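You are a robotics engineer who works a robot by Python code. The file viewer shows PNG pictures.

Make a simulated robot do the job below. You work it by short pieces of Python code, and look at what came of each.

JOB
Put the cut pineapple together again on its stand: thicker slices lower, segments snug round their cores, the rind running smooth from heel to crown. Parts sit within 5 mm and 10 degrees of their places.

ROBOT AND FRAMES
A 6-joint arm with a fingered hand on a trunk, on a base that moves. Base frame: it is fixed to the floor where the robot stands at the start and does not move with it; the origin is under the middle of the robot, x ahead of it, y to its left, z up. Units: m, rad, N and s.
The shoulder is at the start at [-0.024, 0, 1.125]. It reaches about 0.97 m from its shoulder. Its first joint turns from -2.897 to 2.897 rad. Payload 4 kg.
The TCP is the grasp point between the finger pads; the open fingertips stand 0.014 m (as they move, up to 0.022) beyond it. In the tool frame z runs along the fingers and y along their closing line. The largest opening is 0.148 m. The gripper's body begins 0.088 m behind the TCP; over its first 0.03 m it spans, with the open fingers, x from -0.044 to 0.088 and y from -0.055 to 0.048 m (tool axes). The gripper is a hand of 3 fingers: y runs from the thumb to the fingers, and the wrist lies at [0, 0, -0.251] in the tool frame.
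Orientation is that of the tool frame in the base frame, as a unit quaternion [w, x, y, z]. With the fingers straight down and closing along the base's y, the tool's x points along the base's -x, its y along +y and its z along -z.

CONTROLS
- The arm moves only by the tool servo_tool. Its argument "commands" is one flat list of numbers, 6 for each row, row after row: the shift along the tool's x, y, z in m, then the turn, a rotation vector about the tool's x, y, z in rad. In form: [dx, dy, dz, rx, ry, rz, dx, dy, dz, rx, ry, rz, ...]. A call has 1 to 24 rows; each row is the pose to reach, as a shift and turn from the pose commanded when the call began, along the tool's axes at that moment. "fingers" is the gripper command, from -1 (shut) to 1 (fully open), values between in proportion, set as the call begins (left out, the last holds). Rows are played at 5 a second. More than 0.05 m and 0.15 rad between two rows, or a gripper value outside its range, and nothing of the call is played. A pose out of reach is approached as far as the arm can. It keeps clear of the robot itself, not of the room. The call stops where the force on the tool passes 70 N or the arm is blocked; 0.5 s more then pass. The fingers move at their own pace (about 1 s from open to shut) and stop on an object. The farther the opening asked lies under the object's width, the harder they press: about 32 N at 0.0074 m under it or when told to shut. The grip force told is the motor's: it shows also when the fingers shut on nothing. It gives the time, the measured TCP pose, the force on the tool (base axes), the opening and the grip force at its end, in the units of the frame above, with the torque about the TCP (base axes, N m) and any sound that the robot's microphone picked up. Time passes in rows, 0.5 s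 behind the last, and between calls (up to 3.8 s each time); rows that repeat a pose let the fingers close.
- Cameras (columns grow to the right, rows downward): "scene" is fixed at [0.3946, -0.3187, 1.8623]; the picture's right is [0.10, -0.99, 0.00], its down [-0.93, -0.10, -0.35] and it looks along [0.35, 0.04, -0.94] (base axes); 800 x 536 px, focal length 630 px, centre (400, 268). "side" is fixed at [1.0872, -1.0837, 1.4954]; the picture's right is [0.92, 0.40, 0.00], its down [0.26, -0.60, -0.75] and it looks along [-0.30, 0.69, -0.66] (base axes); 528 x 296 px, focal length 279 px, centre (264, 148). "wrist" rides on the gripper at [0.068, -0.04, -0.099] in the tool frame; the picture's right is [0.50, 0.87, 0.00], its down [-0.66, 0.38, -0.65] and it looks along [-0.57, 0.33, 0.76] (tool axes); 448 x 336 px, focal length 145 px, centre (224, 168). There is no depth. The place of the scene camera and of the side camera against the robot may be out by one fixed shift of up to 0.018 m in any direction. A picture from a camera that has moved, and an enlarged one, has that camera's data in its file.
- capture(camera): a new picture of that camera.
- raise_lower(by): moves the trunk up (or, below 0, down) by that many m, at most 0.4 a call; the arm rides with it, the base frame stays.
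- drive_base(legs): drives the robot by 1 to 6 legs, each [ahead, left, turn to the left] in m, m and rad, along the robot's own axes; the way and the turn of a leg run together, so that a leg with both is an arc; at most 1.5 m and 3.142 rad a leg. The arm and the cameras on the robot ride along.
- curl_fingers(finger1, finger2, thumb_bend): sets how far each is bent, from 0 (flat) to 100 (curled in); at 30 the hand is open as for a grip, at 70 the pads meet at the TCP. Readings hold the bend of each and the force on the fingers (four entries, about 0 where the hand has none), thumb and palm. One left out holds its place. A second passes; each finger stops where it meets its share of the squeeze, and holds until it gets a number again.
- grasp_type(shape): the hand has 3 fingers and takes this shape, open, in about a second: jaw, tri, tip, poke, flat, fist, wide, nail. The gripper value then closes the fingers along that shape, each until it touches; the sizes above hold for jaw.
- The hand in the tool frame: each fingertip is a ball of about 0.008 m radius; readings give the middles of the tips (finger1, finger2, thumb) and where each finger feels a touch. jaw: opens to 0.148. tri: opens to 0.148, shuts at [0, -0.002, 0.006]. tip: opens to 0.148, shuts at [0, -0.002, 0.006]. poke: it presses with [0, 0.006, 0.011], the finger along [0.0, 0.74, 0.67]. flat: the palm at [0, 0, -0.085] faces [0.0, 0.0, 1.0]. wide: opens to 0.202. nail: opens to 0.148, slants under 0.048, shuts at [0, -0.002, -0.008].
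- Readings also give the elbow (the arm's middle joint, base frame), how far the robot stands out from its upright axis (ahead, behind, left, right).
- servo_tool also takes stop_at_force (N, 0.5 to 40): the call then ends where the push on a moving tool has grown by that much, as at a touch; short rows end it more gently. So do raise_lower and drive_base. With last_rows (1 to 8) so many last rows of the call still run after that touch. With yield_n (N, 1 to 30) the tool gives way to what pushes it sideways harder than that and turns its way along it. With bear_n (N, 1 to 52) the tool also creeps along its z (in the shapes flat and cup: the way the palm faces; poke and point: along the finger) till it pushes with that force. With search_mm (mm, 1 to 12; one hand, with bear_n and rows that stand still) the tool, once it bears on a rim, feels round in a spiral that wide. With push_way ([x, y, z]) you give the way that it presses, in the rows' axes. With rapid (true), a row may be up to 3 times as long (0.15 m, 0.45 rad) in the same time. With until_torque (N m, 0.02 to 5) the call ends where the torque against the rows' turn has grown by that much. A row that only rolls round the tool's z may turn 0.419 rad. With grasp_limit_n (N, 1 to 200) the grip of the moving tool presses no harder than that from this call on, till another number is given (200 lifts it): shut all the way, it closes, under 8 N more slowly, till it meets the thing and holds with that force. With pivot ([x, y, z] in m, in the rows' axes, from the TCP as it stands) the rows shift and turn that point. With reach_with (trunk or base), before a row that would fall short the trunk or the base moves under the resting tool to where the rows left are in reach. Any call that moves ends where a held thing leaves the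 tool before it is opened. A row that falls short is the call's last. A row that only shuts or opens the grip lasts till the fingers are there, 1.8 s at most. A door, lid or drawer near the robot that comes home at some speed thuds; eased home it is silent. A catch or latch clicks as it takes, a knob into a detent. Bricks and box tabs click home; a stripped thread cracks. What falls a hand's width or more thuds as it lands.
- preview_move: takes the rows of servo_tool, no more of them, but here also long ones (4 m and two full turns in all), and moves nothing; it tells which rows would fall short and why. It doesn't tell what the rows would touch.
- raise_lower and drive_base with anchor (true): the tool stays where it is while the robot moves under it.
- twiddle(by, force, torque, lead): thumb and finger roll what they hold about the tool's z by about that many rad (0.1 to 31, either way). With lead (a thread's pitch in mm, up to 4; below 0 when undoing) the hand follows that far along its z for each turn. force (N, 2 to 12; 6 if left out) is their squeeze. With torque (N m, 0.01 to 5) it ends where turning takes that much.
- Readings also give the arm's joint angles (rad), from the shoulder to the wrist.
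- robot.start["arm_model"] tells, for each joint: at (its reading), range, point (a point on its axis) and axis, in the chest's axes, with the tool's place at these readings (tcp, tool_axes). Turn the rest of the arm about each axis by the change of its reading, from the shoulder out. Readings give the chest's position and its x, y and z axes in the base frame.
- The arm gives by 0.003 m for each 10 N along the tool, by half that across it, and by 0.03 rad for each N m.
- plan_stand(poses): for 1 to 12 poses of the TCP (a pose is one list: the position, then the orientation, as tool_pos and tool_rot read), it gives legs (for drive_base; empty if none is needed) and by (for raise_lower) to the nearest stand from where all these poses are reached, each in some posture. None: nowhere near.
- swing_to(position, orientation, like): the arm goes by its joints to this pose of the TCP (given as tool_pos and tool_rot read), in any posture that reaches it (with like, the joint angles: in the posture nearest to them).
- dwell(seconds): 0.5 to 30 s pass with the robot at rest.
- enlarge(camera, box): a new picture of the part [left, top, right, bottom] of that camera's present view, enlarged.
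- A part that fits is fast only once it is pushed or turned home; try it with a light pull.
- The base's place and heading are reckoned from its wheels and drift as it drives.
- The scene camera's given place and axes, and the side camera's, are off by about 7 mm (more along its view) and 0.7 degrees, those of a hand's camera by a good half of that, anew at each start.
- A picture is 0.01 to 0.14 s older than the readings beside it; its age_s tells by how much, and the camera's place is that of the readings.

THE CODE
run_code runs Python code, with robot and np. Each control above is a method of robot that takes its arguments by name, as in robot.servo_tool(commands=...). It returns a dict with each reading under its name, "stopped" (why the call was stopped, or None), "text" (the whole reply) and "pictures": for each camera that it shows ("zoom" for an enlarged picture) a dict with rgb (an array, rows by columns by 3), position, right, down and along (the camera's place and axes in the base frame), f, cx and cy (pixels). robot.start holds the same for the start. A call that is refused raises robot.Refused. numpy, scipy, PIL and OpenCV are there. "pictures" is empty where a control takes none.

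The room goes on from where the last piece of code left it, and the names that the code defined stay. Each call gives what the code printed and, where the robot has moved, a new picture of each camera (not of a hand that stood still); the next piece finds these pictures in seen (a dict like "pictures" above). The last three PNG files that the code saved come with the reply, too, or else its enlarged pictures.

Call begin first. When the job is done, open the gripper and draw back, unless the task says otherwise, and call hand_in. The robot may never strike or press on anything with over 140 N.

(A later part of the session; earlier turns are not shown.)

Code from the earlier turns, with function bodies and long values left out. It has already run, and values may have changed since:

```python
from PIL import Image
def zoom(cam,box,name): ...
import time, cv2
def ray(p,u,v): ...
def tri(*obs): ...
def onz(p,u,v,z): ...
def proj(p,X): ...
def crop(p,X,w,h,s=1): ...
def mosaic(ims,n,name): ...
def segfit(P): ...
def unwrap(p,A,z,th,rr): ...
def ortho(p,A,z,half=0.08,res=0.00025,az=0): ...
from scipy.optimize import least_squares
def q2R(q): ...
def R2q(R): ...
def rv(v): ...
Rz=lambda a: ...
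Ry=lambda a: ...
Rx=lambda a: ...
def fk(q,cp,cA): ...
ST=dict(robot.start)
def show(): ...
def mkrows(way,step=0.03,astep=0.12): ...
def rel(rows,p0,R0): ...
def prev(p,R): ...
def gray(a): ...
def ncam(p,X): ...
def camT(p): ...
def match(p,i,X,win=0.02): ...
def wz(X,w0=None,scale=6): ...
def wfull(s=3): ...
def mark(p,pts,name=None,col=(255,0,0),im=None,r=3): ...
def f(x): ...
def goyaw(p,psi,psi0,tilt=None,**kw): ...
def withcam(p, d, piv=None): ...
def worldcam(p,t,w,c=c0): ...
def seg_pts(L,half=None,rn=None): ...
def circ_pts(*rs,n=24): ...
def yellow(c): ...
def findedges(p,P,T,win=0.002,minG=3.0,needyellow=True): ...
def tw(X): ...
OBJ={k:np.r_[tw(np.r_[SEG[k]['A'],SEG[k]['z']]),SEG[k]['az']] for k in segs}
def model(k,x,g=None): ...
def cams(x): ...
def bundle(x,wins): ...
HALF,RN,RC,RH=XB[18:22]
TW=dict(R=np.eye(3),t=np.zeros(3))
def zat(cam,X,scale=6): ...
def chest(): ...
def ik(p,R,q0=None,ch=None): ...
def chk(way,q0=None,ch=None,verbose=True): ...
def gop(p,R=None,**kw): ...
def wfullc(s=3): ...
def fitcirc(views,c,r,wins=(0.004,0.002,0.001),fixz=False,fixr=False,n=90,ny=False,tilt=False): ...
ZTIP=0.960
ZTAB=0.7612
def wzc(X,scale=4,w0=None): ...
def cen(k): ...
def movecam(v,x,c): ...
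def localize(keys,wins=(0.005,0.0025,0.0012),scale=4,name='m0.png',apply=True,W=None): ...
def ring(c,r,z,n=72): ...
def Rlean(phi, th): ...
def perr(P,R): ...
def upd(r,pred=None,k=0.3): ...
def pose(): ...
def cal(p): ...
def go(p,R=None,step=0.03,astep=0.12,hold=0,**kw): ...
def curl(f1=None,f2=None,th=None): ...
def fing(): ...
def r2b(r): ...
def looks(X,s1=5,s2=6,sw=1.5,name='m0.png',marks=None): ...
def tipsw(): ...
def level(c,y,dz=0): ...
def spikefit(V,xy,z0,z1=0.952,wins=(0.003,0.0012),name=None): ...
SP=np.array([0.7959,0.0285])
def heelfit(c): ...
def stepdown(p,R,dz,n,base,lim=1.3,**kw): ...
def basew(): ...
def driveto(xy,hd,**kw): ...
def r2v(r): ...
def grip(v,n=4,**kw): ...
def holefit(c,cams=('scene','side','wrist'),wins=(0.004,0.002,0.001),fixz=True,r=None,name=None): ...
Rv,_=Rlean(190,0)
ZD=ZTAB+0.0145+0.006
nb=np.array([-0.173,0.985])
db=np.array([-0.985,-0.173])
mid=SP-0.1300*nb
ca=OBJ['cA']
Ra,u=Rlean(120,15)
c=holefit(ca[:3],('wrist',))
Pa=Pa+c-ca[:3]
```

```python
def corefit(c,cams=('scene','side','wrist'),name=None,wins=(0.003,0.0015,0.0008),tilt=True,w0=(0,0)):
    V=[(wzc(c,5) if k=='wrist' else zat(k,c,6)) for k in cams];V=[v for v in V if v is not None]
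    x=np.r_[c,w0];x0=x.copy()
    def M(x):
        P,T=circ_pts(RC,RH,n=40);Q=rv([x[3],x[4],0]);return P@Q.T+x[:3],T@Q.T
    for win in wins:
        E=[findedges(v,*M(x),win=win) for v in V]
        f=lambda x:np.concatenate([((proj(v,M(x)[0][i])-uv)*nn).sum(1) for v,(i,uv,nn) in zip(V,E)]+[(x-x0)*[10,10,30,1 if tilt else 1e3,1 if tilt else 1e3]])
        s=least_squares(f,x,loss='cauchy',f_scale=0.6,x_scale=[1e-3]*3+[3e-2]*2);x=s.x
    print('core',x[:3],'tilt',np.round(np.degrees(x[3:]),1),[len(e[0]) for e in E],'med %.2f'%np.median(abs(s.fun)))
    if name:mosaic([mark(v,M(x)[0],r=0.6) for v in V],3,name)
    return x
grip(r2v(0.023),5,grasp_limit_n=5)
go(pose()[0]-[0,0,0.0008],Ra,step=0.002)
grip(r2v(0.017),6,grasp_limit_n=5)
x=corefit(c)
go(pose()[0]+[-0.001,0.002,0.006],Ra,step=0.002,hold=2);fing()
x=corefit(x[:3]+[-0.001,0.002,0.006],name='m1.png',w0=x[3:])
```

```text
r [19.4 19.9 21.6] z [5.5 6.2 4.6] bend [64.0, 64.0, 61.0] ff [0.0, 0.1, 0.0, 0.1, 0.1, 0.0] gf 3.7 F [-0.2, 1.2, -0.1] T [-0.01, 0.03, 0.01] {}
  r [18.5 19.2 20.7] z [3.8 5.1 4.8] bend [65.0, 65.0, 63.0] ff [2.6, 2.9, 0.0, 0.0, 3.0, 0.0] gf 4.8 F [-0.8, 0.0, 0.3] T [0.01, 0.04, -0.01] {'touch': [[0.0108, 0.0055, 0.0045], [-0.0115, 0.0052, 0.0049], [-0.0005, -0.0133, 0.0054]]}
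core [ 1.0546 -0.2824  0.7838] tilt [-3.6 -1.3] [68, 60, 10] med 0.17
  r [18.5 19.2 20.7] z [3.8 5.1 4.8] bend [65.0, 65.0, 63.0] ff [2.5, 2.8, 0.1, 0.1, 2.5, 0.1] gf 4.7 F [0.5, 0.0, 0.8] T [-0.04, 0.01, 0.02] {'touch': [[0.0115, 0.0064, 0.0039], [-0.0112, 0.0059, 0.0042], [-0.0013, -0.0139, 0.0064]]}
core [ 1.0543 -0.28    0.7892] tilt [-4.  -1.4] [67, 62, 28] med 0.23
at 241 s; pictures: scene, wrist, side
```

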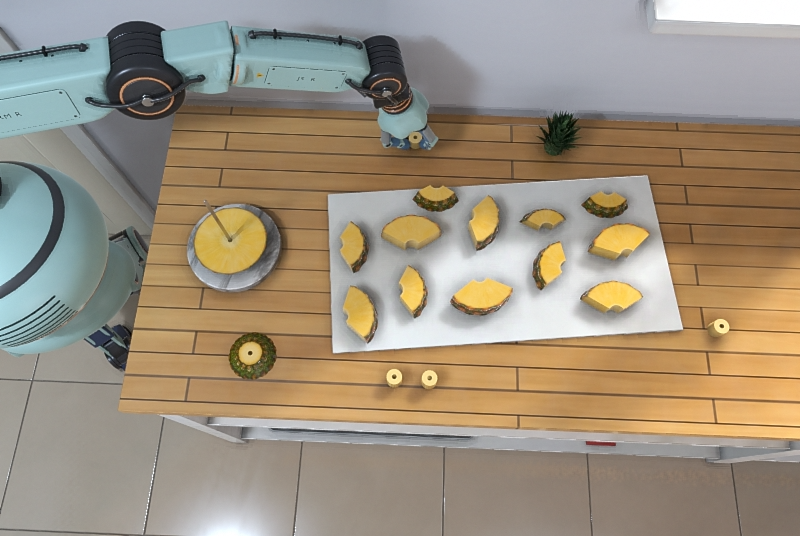

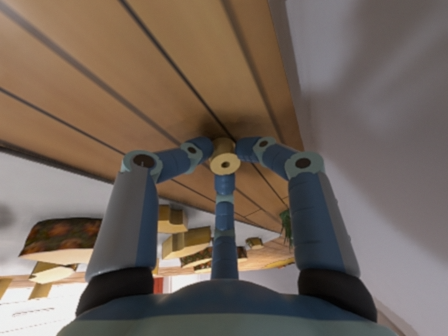

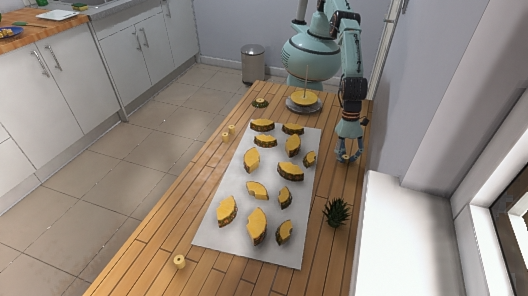

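```python
p,R=pose();inh=R.T@(x[:3]-p)
Rl=rv([-x[3],-x[4],0])@R
gop(p+[-0.03,0.07,0.05],R,step=0.015)
R2=Rz(65)@Rl
gop([0.92,-0.15,0.86],R2,step=0.02);gop([0.73,-0.15,0.86],R2,step=0.02)
tgt=np.array([0.705,-0.105,ZTAB+0.022])
gop(tgt-R2@inh+[0,0,0.008],R2,step=0.01);fing()
x=corefit(tgt+[0,0,0.008],name='m1.png',wins=(0.005,0.003,0.0015,0.0008))
```

```text
r [18.  19.2 19.9] z [5.4 5.1 5.5] bend [65.0, 64.0, 63.0] ff [2.4, 2.7, 0.0, 0.0, 2.3, 0.0] gf 4.7 F [0.0, 0.1, 0.0] T [0.01, 0.0, -0.02] {'touch': [[0.0091, 0.0057, 0.0042], [-0.0115, 0.0061, 0.004], [-0.0015, -0.0137, 0.0057]]}
core [ 0.7033 -0.1057  0.7939] tilt [1.5 1.7] [25, 15, 69] med 0.31
at 250 s; pictures: scene, wrist, side
```

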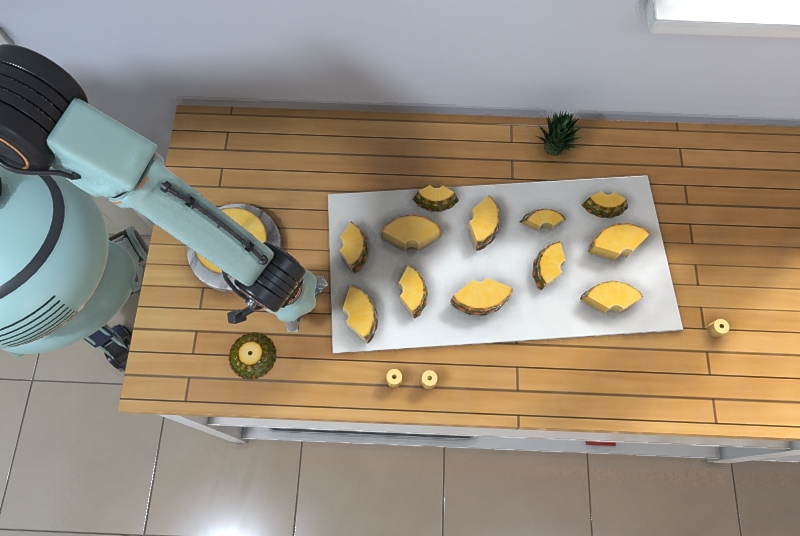

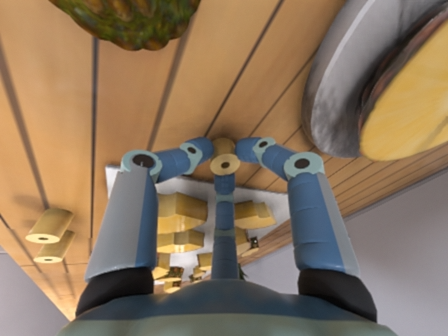

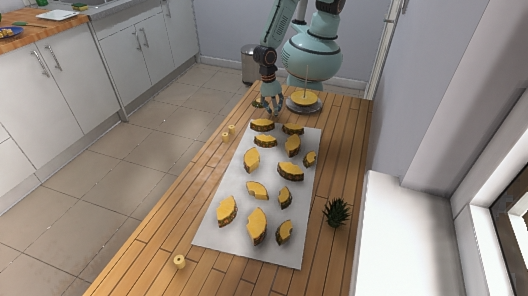

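```python
def mosaic(ims,n,name):
    h=max(i.shape[0] for i in ims);w=max(i.shape[1] for i in ims);m=(len(ims)+n-1)//n
    M=np.zeros((m*h,n*w,3),np.uint8)
    for i,a in enumerate(ims):M[i//n*h:i//n*h+a.shape[0],i%n*w:i%n*w+a.shape[1]]=a
    s=min(1,1900/max(M.shape[:2]))
    if s<1:M=cv2.resize(M,None,fx=s,fy=s,interpolation=cv2.INTER_AREA)
    Image.fromarray(M).save(name)
p,R=pose();go(p-[0,0,0.006],R,step=0.002)
p,R=pose();stepdown(p,R,0.001,6,np.array([0,0,-0.1]),lim=0.9);print(tipsw()[:,2]-ZTAB)
grip(r2v(0.027),4);go(pose()[0]+[0,0,0.04],R,step=0.01)
x=corefit(tgt+[-0.001,0,0],tilt=False);OBJ['cA'][:3]=x[:3]
gop([0.66,-0.12,1.08],Rlean(150,0)[0],step=0.04)
```

```text
1 z 0.7830 dF [ 0.1 -0.2  0. ] [2.4, 2.8, 0.0, 0.1, 2.3, 0.0]
2 z 0.7825 dF [ 0.1 -0.1  0.1] [2.1, 2.4, 0.0, 0.0, 2.5, 0.0]
3 z 0.7812 dF [0.2 0.1 1.9] [2.5, 3.2, 0.0, 0.1, 3.0, 0.0]
[0.0164 0.0167 0.0124]
  r [26.4 27.  27.1] z [5.3 6.1 4.4] bend [60.0, 60.0, 59.0] ff [0.1, 0.0, 0.1, 0.1, 0.5, 0.0] gf 0.0 F [-0.4, 0.4, 0.9] T [0.04, 0.0, -0.04] {'touch': [None, None, [-0.0054, -0.0288, 0.0148]]}
core [ 0.7036 -0.1092  0.7827] tilt [-0. -0.] [0, 76, 77] med 0.56
at 259 s; pictures: scene, wrist, side, 594_zoom.png, 595_zoom.png, 597_zoom.png
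```

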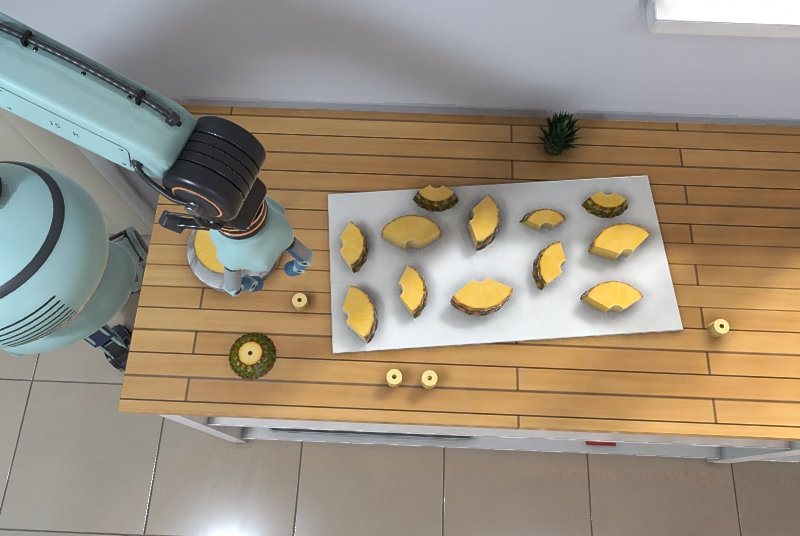

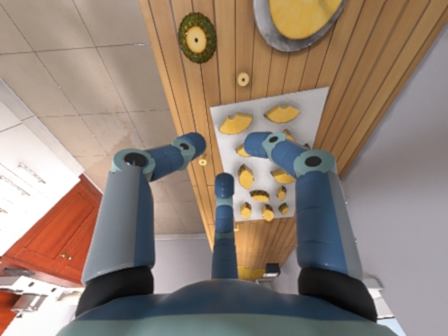

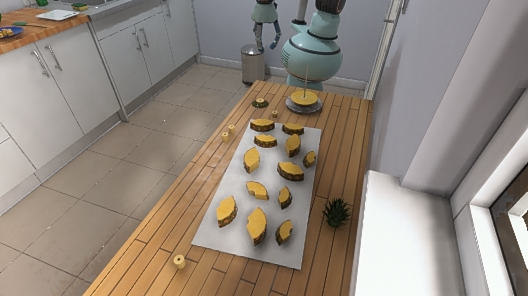

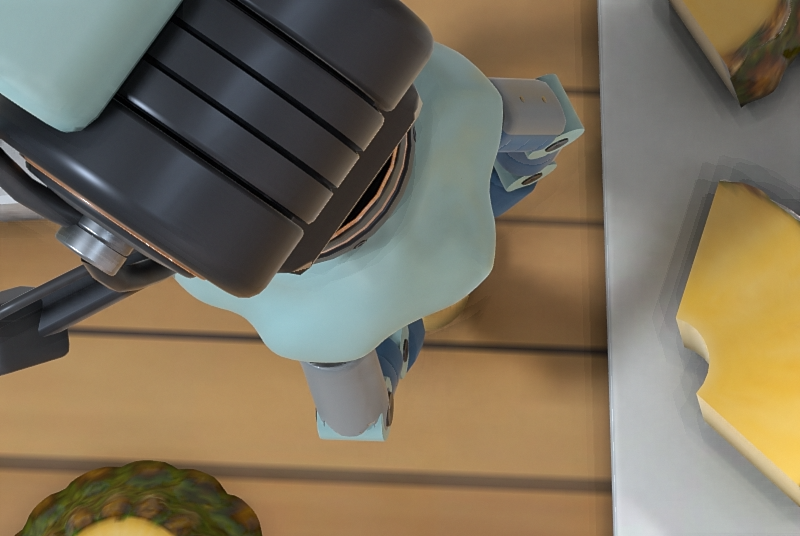

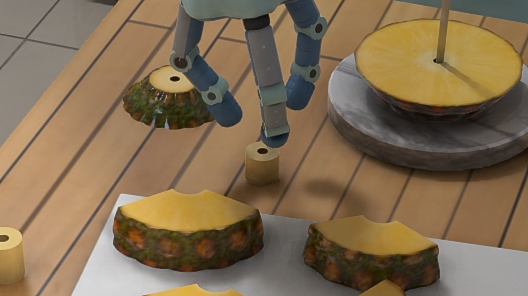

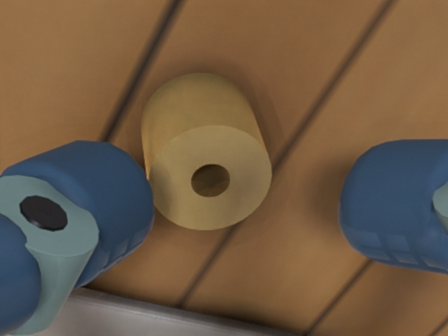

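```python
gop([0.80,0.05,1.20],Rlean(150,0)[0],step=0.04)
r=upd(robot.drive_base(legs=[[0,0,-0.688]]),k=1);print(basew(),pose()[0])
r=driveto([0.17,0.49],0)
gop([0.15,0.08,1.20],Rlean(110,0)[0],step=0.04)
r=driveto([0.17,0.49],94)
r=driveto([0.222,-0.276],94);show()
```

```text
(array([0.7901, 0.4573]), np.float64(-0.003031696323602486)) [0.5366 0.1373 1.2002]
base (array([0.1661, 0.4875]), np.float64(0.014968303676397515)) tool [-0.0802  0.1628  1.1998]
base (array([0.1717, 0.496 ]), np.float64(1.6659683036763975)) tool [0.5823 0.5083 1.1997]
base (array([ 0.2279, -0.2882]), np.float64(1.6449683036763976)) tool [ 0.6383 -0.2804  1.2002]
t 277.6 p [ 0.6383 -0.2804  1.2002] z [-0.0011 -0.0017 -1.    ] y [ 0.9145  0.4047 -0.0017] F [0.4, -0.5, -0.2] w 0.036 gf 0.1 bend [60.0, 60.0, 61.0] q [1.676, 0.077, 0.0, 1.74, 0.134, 1.34, -0.473]
at 278 s; pictures: scene, wrist, side
```

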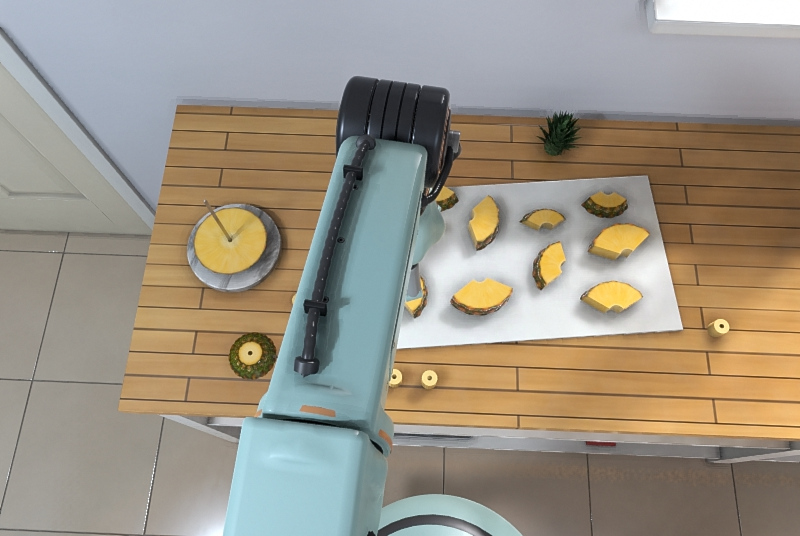

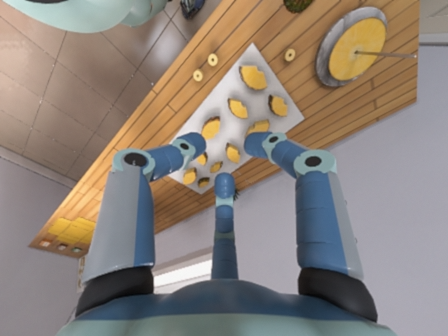

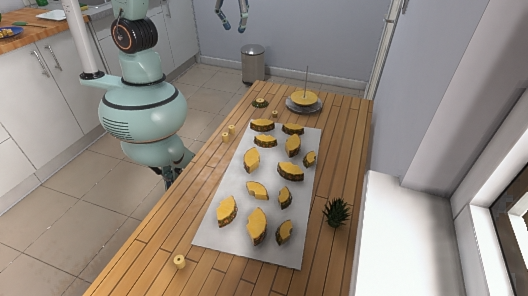

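```python
def coarse(keys,rng=0.03,s=2):
    W=cal(wfull(s));g=cv2.GaussianBlur(W['rgb'].astype(np.float32),(0,0),1.0)
    gx=cv2.Sobel(g,-1,1,0)/8;gy=cv2.Sobel(g,-1,0,1)/8;Y=cv2.dilate(yellow(g).astype(np.uint8),np.ones((5,5)))>0
    P=np.vstack([model(k,OBJ[k])[0] for k in keys]);T=np.vstack([model(k,OBJ[k])[1] for k in keys]);c=pose()[0];best=[]
    ok=(P-W['position'])@W['along']>0.04;P=P[ok];T=T[ok]
    for a in np.arange(-2,2.1,0.5):
        Q=Rz(a);P2=(P-c)@Q.T+c;t=proj(W,P2+T@Q.T*1e-4)-proj(W,P2);t/=np.linalg.norm(t,axis=1)[:,None];n=np.c_[-t[:,1],t[:,0]]
        for dx in np.arange(-rng,rng+1e-6,0.0015):
            for dy in np.arange(-rng,rng+1e-6,0.0015):
                uv=proj(W,P2+[dx,dy,0]).astype(int);m=(uv[:,0]>=0)&(uv[:,0]<448*s)&(uv[:,1]>=0)&(uv[:,1]<336*s);u,v=uv[m].T
                e=np.linalg.norm(gx[v,u]*n[m,:1]+gy[v,u]*n[m,1:],axis=1)
                best.append((np.sum(np.minimum(e,10)*Y[v,u]),dx,dy,a))
    sc,dx,dy,a=max(best);print('coarse',round(sc),round(np.median([b[0] for b in best])),dx,dy,a)
    Q=Rz(-a);TW['t']=c+Q@(TW['t']-c-[dx,dy,0]);TW['R']=Q@TW['R']
upd(robot.grasp_type(shape='jaw'))
gop([0.64,-0.33,0.90],Rlean(240,0)[0],step=0.04);show()
K=['cB','cC','j','k','l','b','a','d','h']
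coarse(K);localize(K,wins=(0.003,0.0015,0.001));print(TW,basew())
```

```text
t 280.7 p [ 0.6401 -0.3286  0.9002] z [ 0.0016  0.0058 -1.    ] y [0.5037 0.8639 0.0058] F [0.4, 0.9, 0.2] w 0.1468 gf 0.1 bend [30.0, 30.0, 31.0] q [1.703, 0.51, 0.0, 2.15, 0.283, 0.515, -1.342]
coarse 3081 896 -0.0014999999999999736 0.009000000000000036 0.5
loc [ 0.0002 -0.0003 -0.0011  0.0056] {'cB': 48, 'cC': 48, 'j': 36, 'k': 36, 'l': 35, 'b': 32, 'a': 36, 'd': 36, 'h': 0} med 0.40 inl 0.98
{'R': array([[ 1.    ,  0.0051,  0.    ],
       [-0.0051,  1.    ,  0.    ],
       [ 0.    ,  0.    ,  1.    ]]), 't': array([ 0.0037, -0.0063, -0.0003])} (array([ 0.2298, -0.2965]), np.float64(1.6438550343367315))
at 281 s; pictures: scene, wrist, side, m0.png
```

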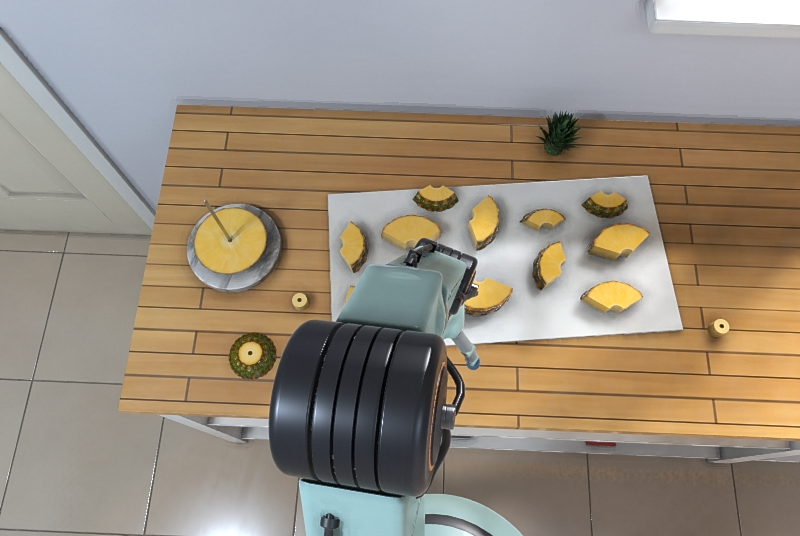

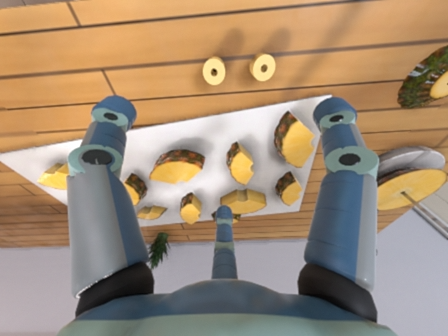

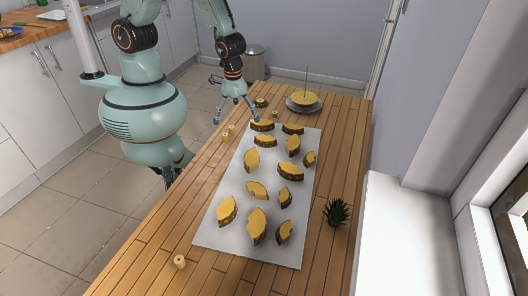

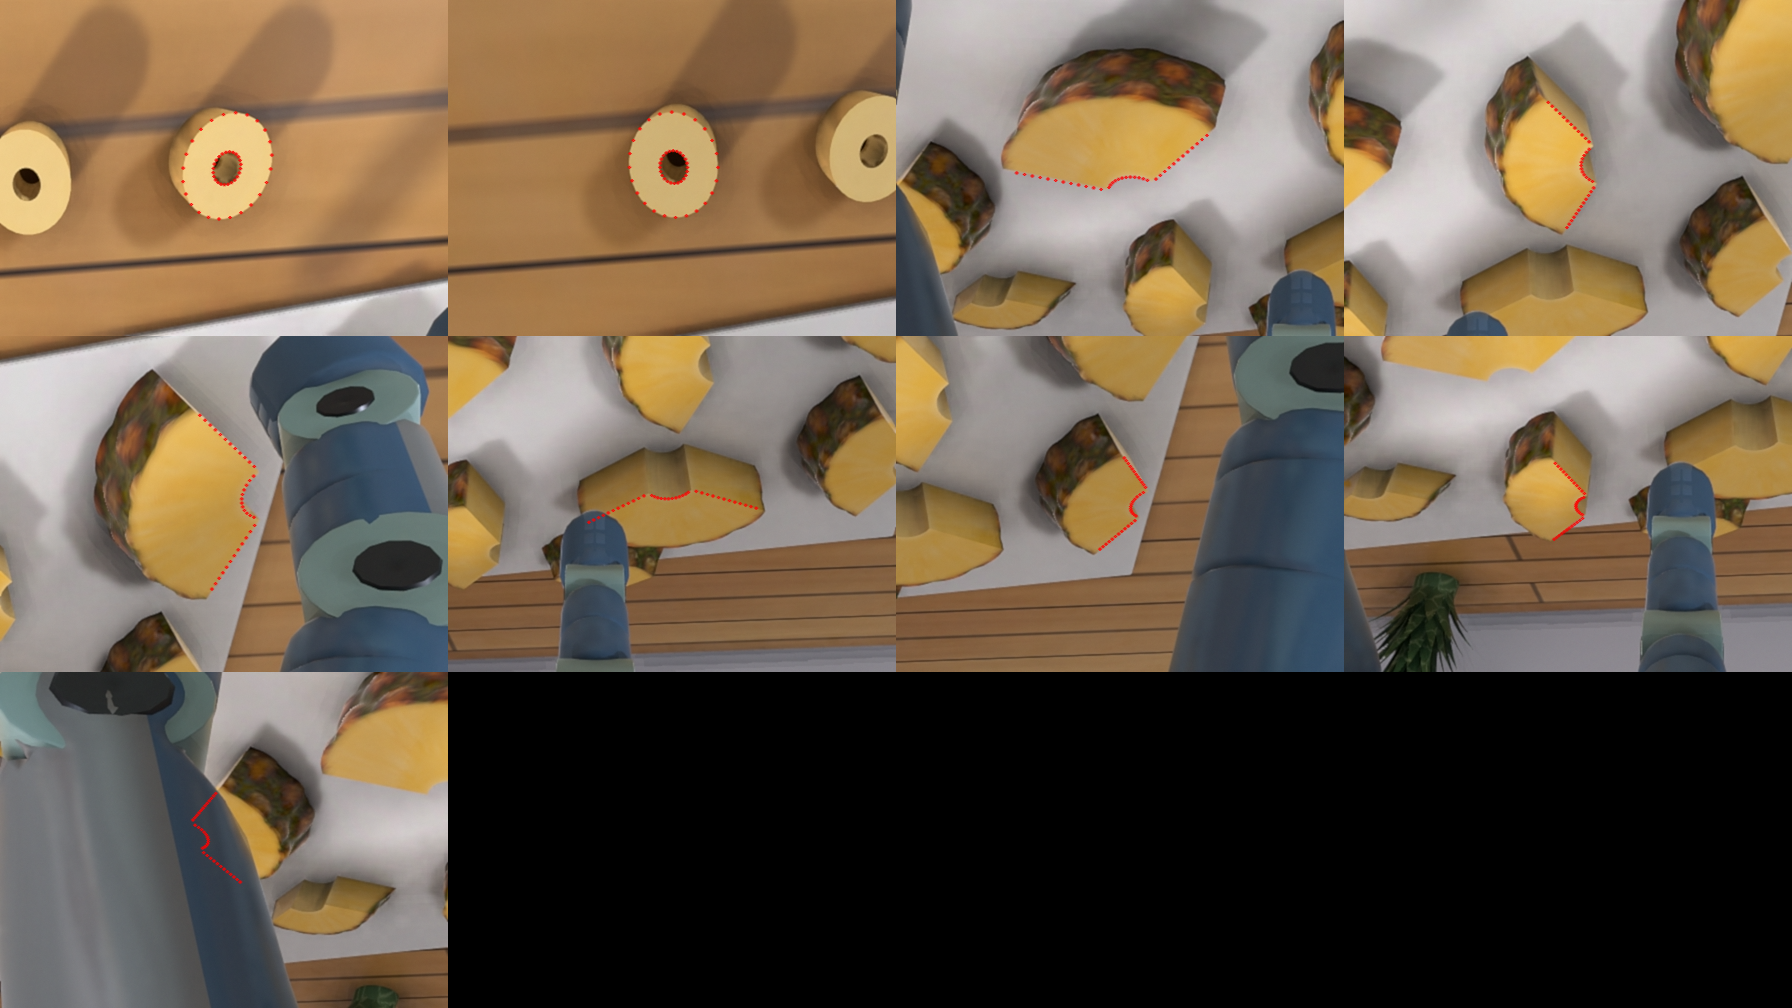

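```python
gop(pose()[0]+[0,0,0.05])
driveto([0.238,-0.24],94)
Rc=Rlean(270,0)[0]
gop([0.63,-0.33,0.88],Rlean(245,0)[0])
coarse(K,0.012);localize(K,wins=(0.003,0.0015,0.001),name=None);print(basew())
def relocate_core(k):
    x=corefit(OBJ[k][:3],('wrist',),tilt=False,wins=(0.004,0.002,0.001));return x[:3]
def pickcore(k,phi,depth=0.007):
    R=Rlean(phi,0)[0];c=OBJ[k][:3].copy()
    grip(r2v(0.028),2)
    gop(c+[0,0,0.04],R,step=0.025)
    c2=holefit(c,('wrist',));print('diff',c2-c);assert np.linalg.norm(c2-c)<0.004
    P=c2+[0,0,0.006-depth]
    go(P+[0,0,0.018],R,step=0.01);c3=holefit(c2,('wrist',));P=c3+[0,0,0.006-depth]
    go(P,R,step=0.004,stop_at_force=3);assert not ST['stopped'];print(perr(P,R))
    grip(r2v(0.0235),4,grasp_limit_n=6);grip(r2v(0.016),6,grasp_limit_n=6)
    go(P+[0,0,0.008],R,step=0.003);fing()
    x=corefit(c3+[0,0,0.008],('wrist',),name='m1.png')
    p,R=pose();inh=R.T@(x[:3]-p);ax=R.T@rv([x[3],x[4],0])@[0,0,1];print('in hand',inh,ax)
    return inh,ax
inh,ax=pickcore('cC',270)
```

```text
base (array([ 0.2395, -0.2372]), np.float64(1.6518550343367315)) tool [ 0.6483 -0.2812  0.9481]
coarse 2956 1169 -3.469446951953614e-18 -0.001500000000000003 0.0
loc [-0.0002 -0.0004  0.0005 -0.0004] {'cB': 48, 'cC': 48, 'j': 36, 'k': 36, 'l': 36, 'b': 22, 'a': 36, 'd': 36, 'h': 0} med 0.26 inl 0.99
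(array([ 0.2393, -0.2358]), np.float64(1.6514725082868789))
  r [25.8 26.4 27.7] z [6.1 4.6 5.8] bend [61.0, 60.0, 59.0] ff [0.0, 0.1, 0.0, 0.0, 0.0, 0.0] gf 0.1 F [0.5, -0.1, -0.2] T [0.03, -0.01, 0.01] {}
hole [ 0.5883 -0.3475  0.7955] [36] 0.05
diff [-0.0017  0.0023  0.    ]
hole [ 0.5876 -0.3487  0.7955] [36] 0.08
(array([ 0.3,  0.2, -0.3]), array([ 0.11, -0.  , -0.09]))
  r [23.9 23.4 24.2] z [6.4 6.3 6.4] bend [62.0, 62.0, 62.0] ff [0.1, 0.0, 0.0, 0.0, 0.0, 0.1] gf 0.2 F [-0.2, -0.1, 0.7] T [-0.01, -0.01, 0.01] {}
  r [18.2 20.2 16.7] z [4.9 6.3 5.7] bend [65.0, 64.0, 64.0] ff [2.3, 3.9, 0.0, 0.0, 4.0, 0.0] gf 4.1 F [0.6, -0.6, 0.0] T [0.0, -0.02, 0.0] {'touch': [[0.0098, 0.0073, 0.0049], [-0.0109, 0.0072, 0.0057], [-0.0016, -0.0109, 0.0059]]}
  r [18.2 20.2 16.7] z [4.9 6.3 5.7] bend [65.0, 64.0, 64.0] ff [2.2, 3.9, 0.0, 0.1, 3.9, 0.0] gf 4.4 F [0.6, 1.0, -0.4] T [-0.04, -0.01, -0.03] {'touch': [[0.0106, 0.0066, 0.0049], [-0.0112, 0.0067, 0.0055], [-0.0009, -0.0119, 0.0055]]}
core [ 0.5878 -0.3492  0.8038] tilt [-1.8  2.3] [71] med 0.20
in hand [-0.0001 -0.0004 -0.0012] [-0.0428  0.0262 -0.9987]
at 294 s; pictures: scene, wrist, side, m1.png
```

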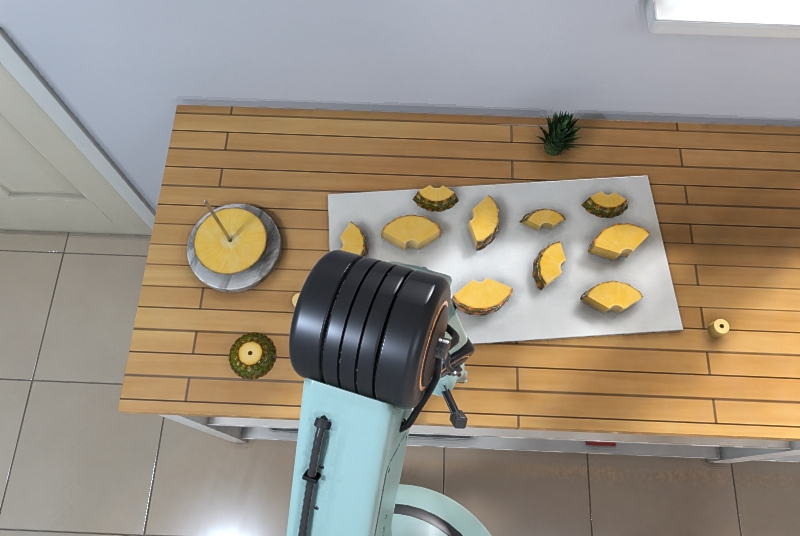

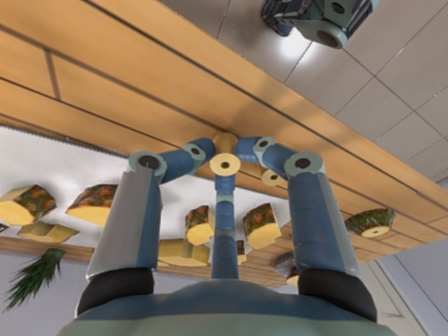

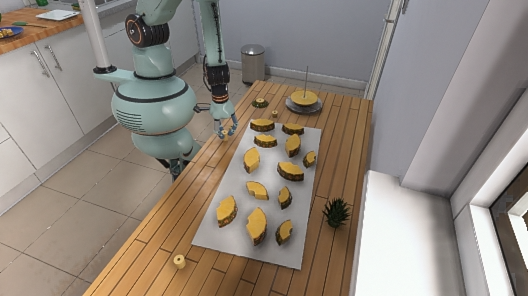

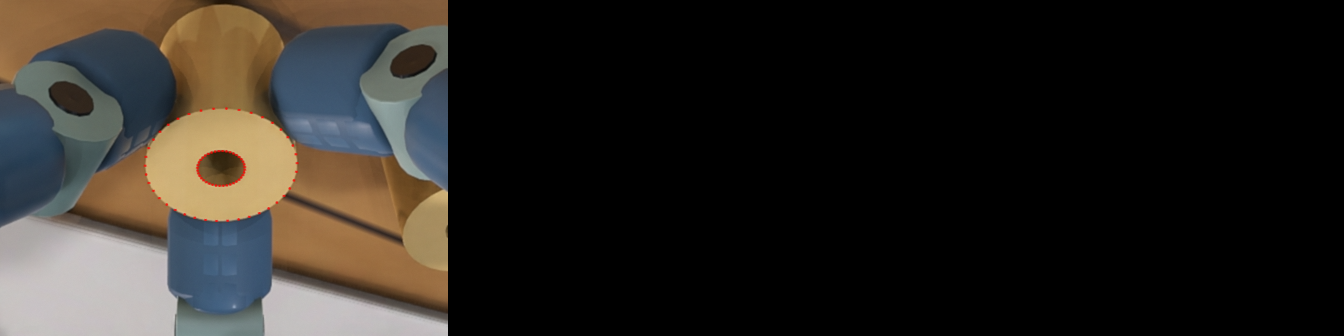

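```python
def coremodel(v,top,ax,H,holes=True):
    ax=ax/np.linalg.norm(ax);d=v['position']-top;e1=d-ax*(d@ax);D=np.linalg.norm(e1);e1/=D;e2=np.cross(ax,e1)
    def arc(c,r,a):return c+r*(np.cos(a)[:,None]*e1+np.sin(a)[:,None]*e2),-np.sin(a)[:,None]*e1+np.cos(a)[:,None]*e2
    a=np.linspace(0,2*np.pi,40,endpoint=False);am=np.arccos(RC/D)
    L=[arc(top,RC,a),arc(top-ax*H,RC,np.linspace(-am,am,25))]
    if holes:L.append(arc(top,RH,a[::2]))
    for s in(-1,1):
        P,_=arc(top,RC,np.array([s*am]));L.append((P-np.linspace(0.1,0.95,10)[:,None]*H*ax,np.tile(ax,(10,1))))
    return np.vstack([l[0] for l in L]),np.vstack([l[1] for l in L])
def spikemodel(v,xy,z0,z1,n=25,r=0.003):
    zz=np.linspace(z0,z1,n);d=np.r_[xy-v['position'][:2],0];d/=np.linalg.norm(d);nn=np.array([-d[1],d[0],0])
    return np.vstack([np.c_[np.full(n,xy[0]),np.full(n,xy[1]),zz]+s*r*nn for s in(-1,1)]),np.tile([0,0,1.],(2*n,1))
def genfit(items,x,sig,wins,name=None):
    # items: (view, fn(x)->(P,T), needyellow)
    x=np.array(x,float);x0=x.copy();sig=np.array(sig,float)
    for win in wins:
        E=[findedges(v,*fn(x),win=win,needyellow=ny,minG=2.5) for v,fn,ny in items]
        f=lambda x:np.concatenate([((proj(v,fn(x)[0][i])-uv)*nn).sum(1) for (v,fn,ny),(i,uv,nn) in zip(items,E)]+[(x-x0)/sig*0.3])
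        s=least_squares(f,x,loss='cauchy',f_scale=0.6,x_scale=sig);x=s.x
    res=abs(s.fun[:-len(x)]);info='n %s med %.2f inl %.2f'%([len(e[0]) for e in E],np.median(res) if len(res) else -1,np.mean(res<1.5) if len(res) else 0)
    if name:
        ims={}
        for v,fn,ny in items:ims[id(v)]=mark(v,fn(x)[0],r=0.6,im=ims.get(id(v)))
        mosaic([cv2.resize(i,(int(i.shape[1]*450/i.shape[0]),450),interpolation=cv2.INTER_CUBIC) for i in ims.values()],3,name)
    return x,info
def coreinhand(inh,ax,H):
    p,R=pose();v=wzc(p+R@(inh-ax*H*0.4),4)
    fn=lambda x:coremodel(v,p+R@x[:3],R@np.array([x[3],x[4],-1.]),H)
    x,info=genfit([(v,fn,True)],np.r_[inh,-ax[:2]/ax[2]],[0.003]*3+[0.06]*2,(0.002,0.001,0.0006),'m1.png')
    a=np.array([x[3],x[4],-1.]);a/=np.linalg.norm(a);print('inhand',x[:3],a,info);return x[:3],a
def corevsspike(inh,ax,H,zlo,wins=(0.004,0.002,0.001)):
    p,R=pose();top=p+R@inh;A=R@ax
    vs=zat('side',top-[0,0,0.035]);vw=wzc(np.r_[SP,0.5*(0.95+zlo)],2.5)
    zt=min(0.95,(top-A*H)[2]-0.015)
    items=[(vs,lambda x:coremodel(vs,top+x[:3],A,H,False),True),(vw,lambda x:spikemodel(vw,SP-x[:2],zlo,zt-0.012),False),(vs,lambda x:spikemodel(vs,SP+x[3]*np.array([0.966,0.259]),zlo,zt),False)]
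    x,info=genfit(items,[0,0,0,0],[0.004,0.004,0.001,0.003],wins,'m0.png')
    bot=top+x[:3]-A*H;print('delta',x,info,'bottom off mm',np.round((bot[:2]-SP)*1000,1),'z %.4f'%bot[2],'axis',A)
    return x[:3],bot
HC={'cC':0.034,'cB':0.030,'cD':0.026,'cA':0.022}
def upright(R,ax):
    A=R@ax;w=np.cross(A,[0,0,1]);return rv(w)@R
Hc=HC['cC']
inh,ax=coreinhand(inh,ax,Hc)
SP=spikefit([zat('scene',np.r_[SP,0.88]),zat('side',np.r_[SP,0.88])],SP,0.88)
gop([0.60,-0.33,0.88]);R=upright(Rlean(225,0)[0],ax)
gop([0.68,-0.12,1.03],R);gop(np.r_[SP,ZTIP+0.014+Hc]-R@inh,R,step=0.02)
inh,ax=coreinhand(inh,ax,Hc)
d,bot=corevsspike(inh,ax,Hc,0.87)
```

```text
inhand [-0.0006 -0.0001 -0.0004] [-0.0328 -0.0019 -0.9995] n [75] med 0.28 inl 1.00
spike [0.7961 0.0287 0.003 ] [50, 50] med 0.22
inhand [-0.0018  0.0006 -0.0017] [-0.0085 -0.0235 -0.9997] n [70] med 0.28 inl 1.00
delta [-0.0019 -0.0009 -0.0003  0.    ] n [49, 50, 50] med 0.15 inl 0.91 bottom off mm [ 2.8 -1. ] z 0.9771 axis [-0.031   0.0011  0.9995]
at 300 s; pictures: scene, wrist, side, m1.png, m0.png
```

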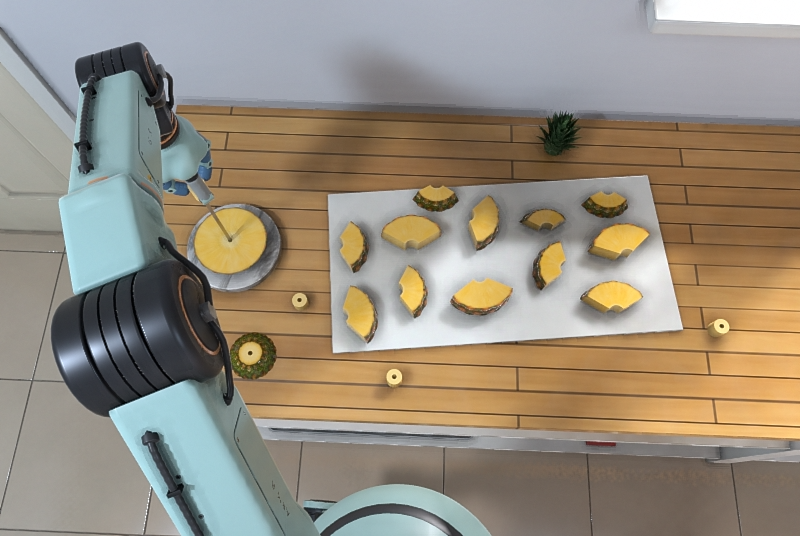

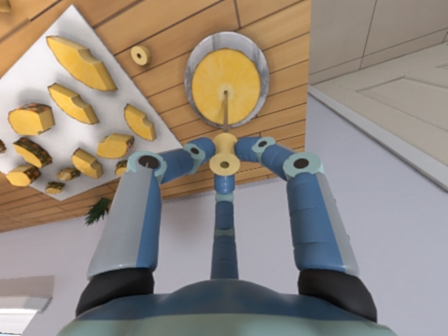

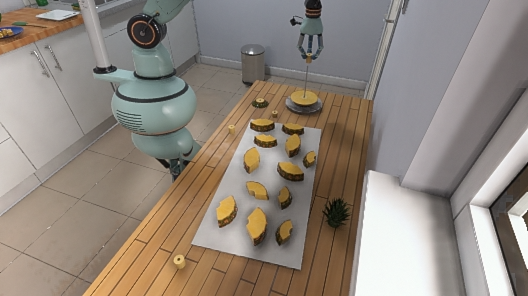

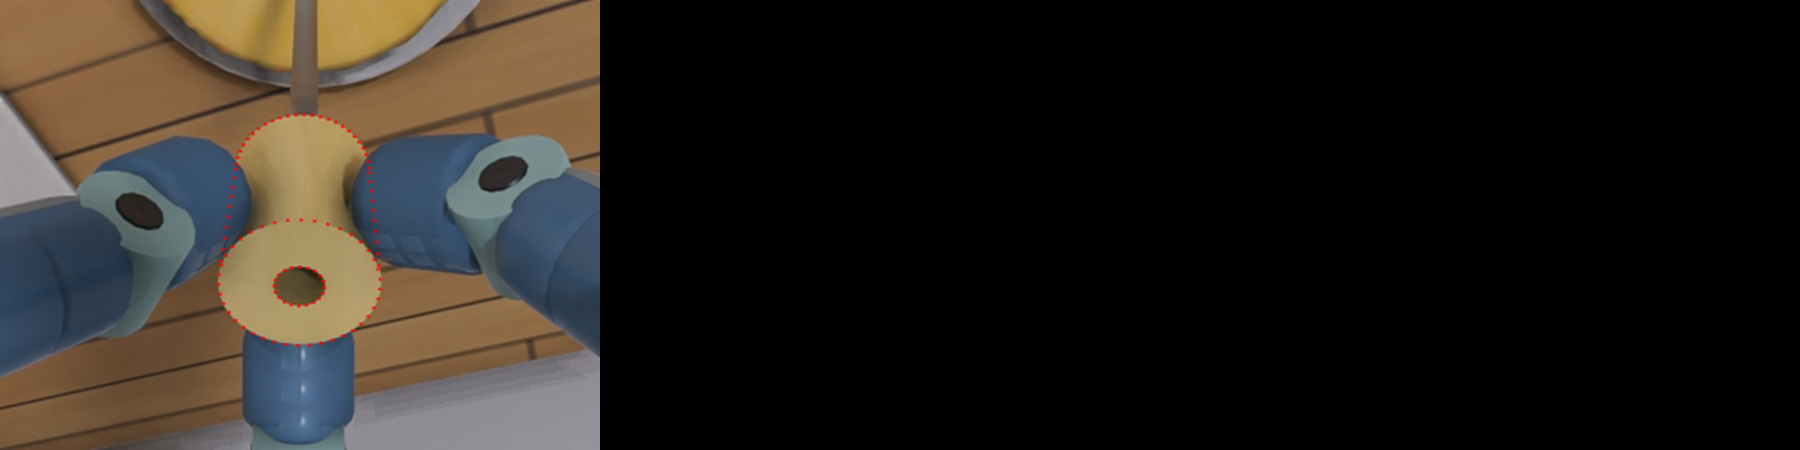

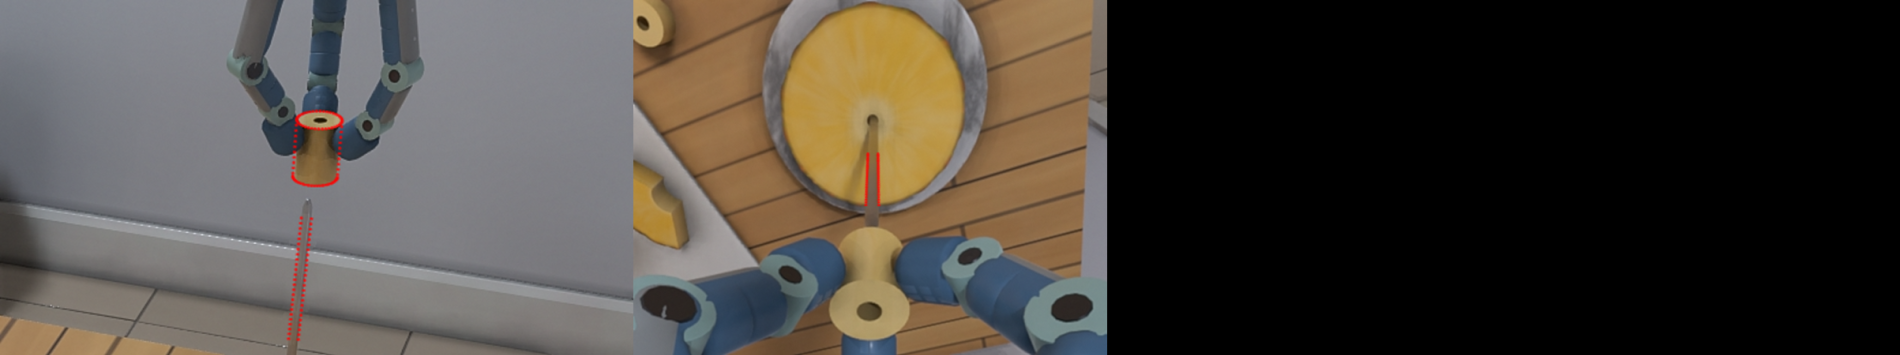

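```python
def centrecore(inh,ax,H,zlo,gap=0.006,tol=0.0007):
    for it in range(5):
        inh,ax=coreinhand(inh,ax,H);d,bot=corevsspike(inh,ax,H,zlo)
        p,R=pose();A=R@ax
        if np.linalg.norm(bot[:2]-SP)<tol and np.hypot(A[0],A[1])<0.02 and abs(bot[2]-ZTIP-gap)<0.002:break
        R2=upright(R,ax);P=np.r_[SP,ZTIP+gap+H]-d-R2@inh
        go(P,R2,step=0.003,astep=0.02,hold=1)
    return inh,ax,d,bot
inh,ax,d,bot=centrecore(inh,ax,Hc,0.87)
p,R=pose()
ok=stepdown(p,R,0.004,5,np.array([0,0,-0.15]),lim=1.2)
inh,ax=coreinhand(inh,ax,Hc)
if ok:
    p,R=pose();ok=stepdown(p,R,0.008,4,np.array([0,0,-0.15]),lim=1.5);inh,ax=coreinhand(inh,ax,Hc)
looks(pose()[0],6,6,3);
```

```text
inhand [-0.0018  0.0007 -0.0016] [-0.0088 -0.0232 -0.9997] n [71] med 0.26 inl 1.00
delta [-0.0019 -0.0009 -0.0003  0.    ] n [49, 50, 50] med 0.15 inl 0.91 bottom off mm [ 2.8 -1. ] z 0.9771 axis [-0.0306  0.0011  0.9995]
inhand [-0.0001 -0.0008 -0.0033] [-0.0219 -0.0368 -0.9991] n [71] med 0.24 inl 1.00
delta [ 0.0004 -0.001  -0.0019 -0.    ] n [50, 49, 50] med 0.18 inl 0.96 bottom off mm [0.6 0.5] z 0.9655 axis [-0.0068 -0.0171  0.9998]
inhand [ 0.0008 -0.0008 -0.0023] [-0.0231 -0.0341 -0.9992] n [72] med 0.27 inl 1.00
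delta [-0.0003 -0.0019 -0.0011 -0.0001] n [50, 49, 50] med 0.20 inl 0.96 bottom off mm [-1.7 -0.5] z 0.9655 axis [ 0.0066 -0.0009  1.    ]
inhand [-0.0007 -0.0001 -0.0023] [-0.0206 -0.0354 -0.9992] n [73] med 0.26 inl 1.00
delta [-0.0011 -0.0006 -0.0007  0.    ] n [49, 50, 49] med 0.18 inl 0.95 bottom off mm [0.7 1. ] z 0.9665 axis [-0.0015 -0.0022  1.    ]
inhand [-0.0022 -0.0012 -0.0034] [-0.0206 -0.0366 -0.9991] n [72] med 0.27 inl 1.00
delta [-0.0018  0.0005 -0.0018 -0.    ] n [49, 50, 50] med 0.19 inl 0.94 bottom off mm [-0.3 -0.3] z 0.9654 axis [-0.0041 -0.0023  1.    ]
1 z 0.9934 dF [ 0.1 -0.4 -0.1] [2.5, 4.0, 0.0, 0.1, 3.5, 0.1]
2 z 0.9894 dF [ 0.2  0.2 -0.1] [2.6, 4.0, 0.0, 0.1, 3.4, 0.1]
3 z 0.9858 dF [-0.1 -0.2 -0. ] [2.6, 4.0, 0.0, 0.0, 3.3, 0.1]
4 z 0.9820 dF [-0.1  0.3 -0.4] [2.7, 3.7, 0.1, 0.0, 3.4, 0.0]
5 z 0.9775 dF [-0.1 -0.1  0.1] [2.7, 3.8, 0.1, 0.0, 3.6, 0.0]
inhand [-0.0001  0.001  -0.0021] [-0.0026 -0.0091 -1.    ] n [72] med 0.29 inl 0.99
1 z 0.9694 dF [-0.2  0.   0.1] [2.6, 3.7, 0.1, 0.0, 3.3, 0.1]
2 z 0.9619 dF [-0.   0.1 -0.1] [2.7, 3.7, 0.0, 0.1, 3.5, 0.0]
3 z 0.9537 dF [-0.6  0.2  0. ] [3.0, 3.9, 0.0, 0.0, 3.6, 0.0]
4 z 0.9457 dF [-0.  -0.2  0.2] [2.7, 3.9, 0.0, 0.0, 3.3, 0.0]
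inhand [-0.0004  0.002  -0.0022] [-0.01   -0.0003 -0.9999] n [67] med 0.28 inl 0.96
at 316 s; pictures: scene, wrist, side, m1.png, m0.png
```

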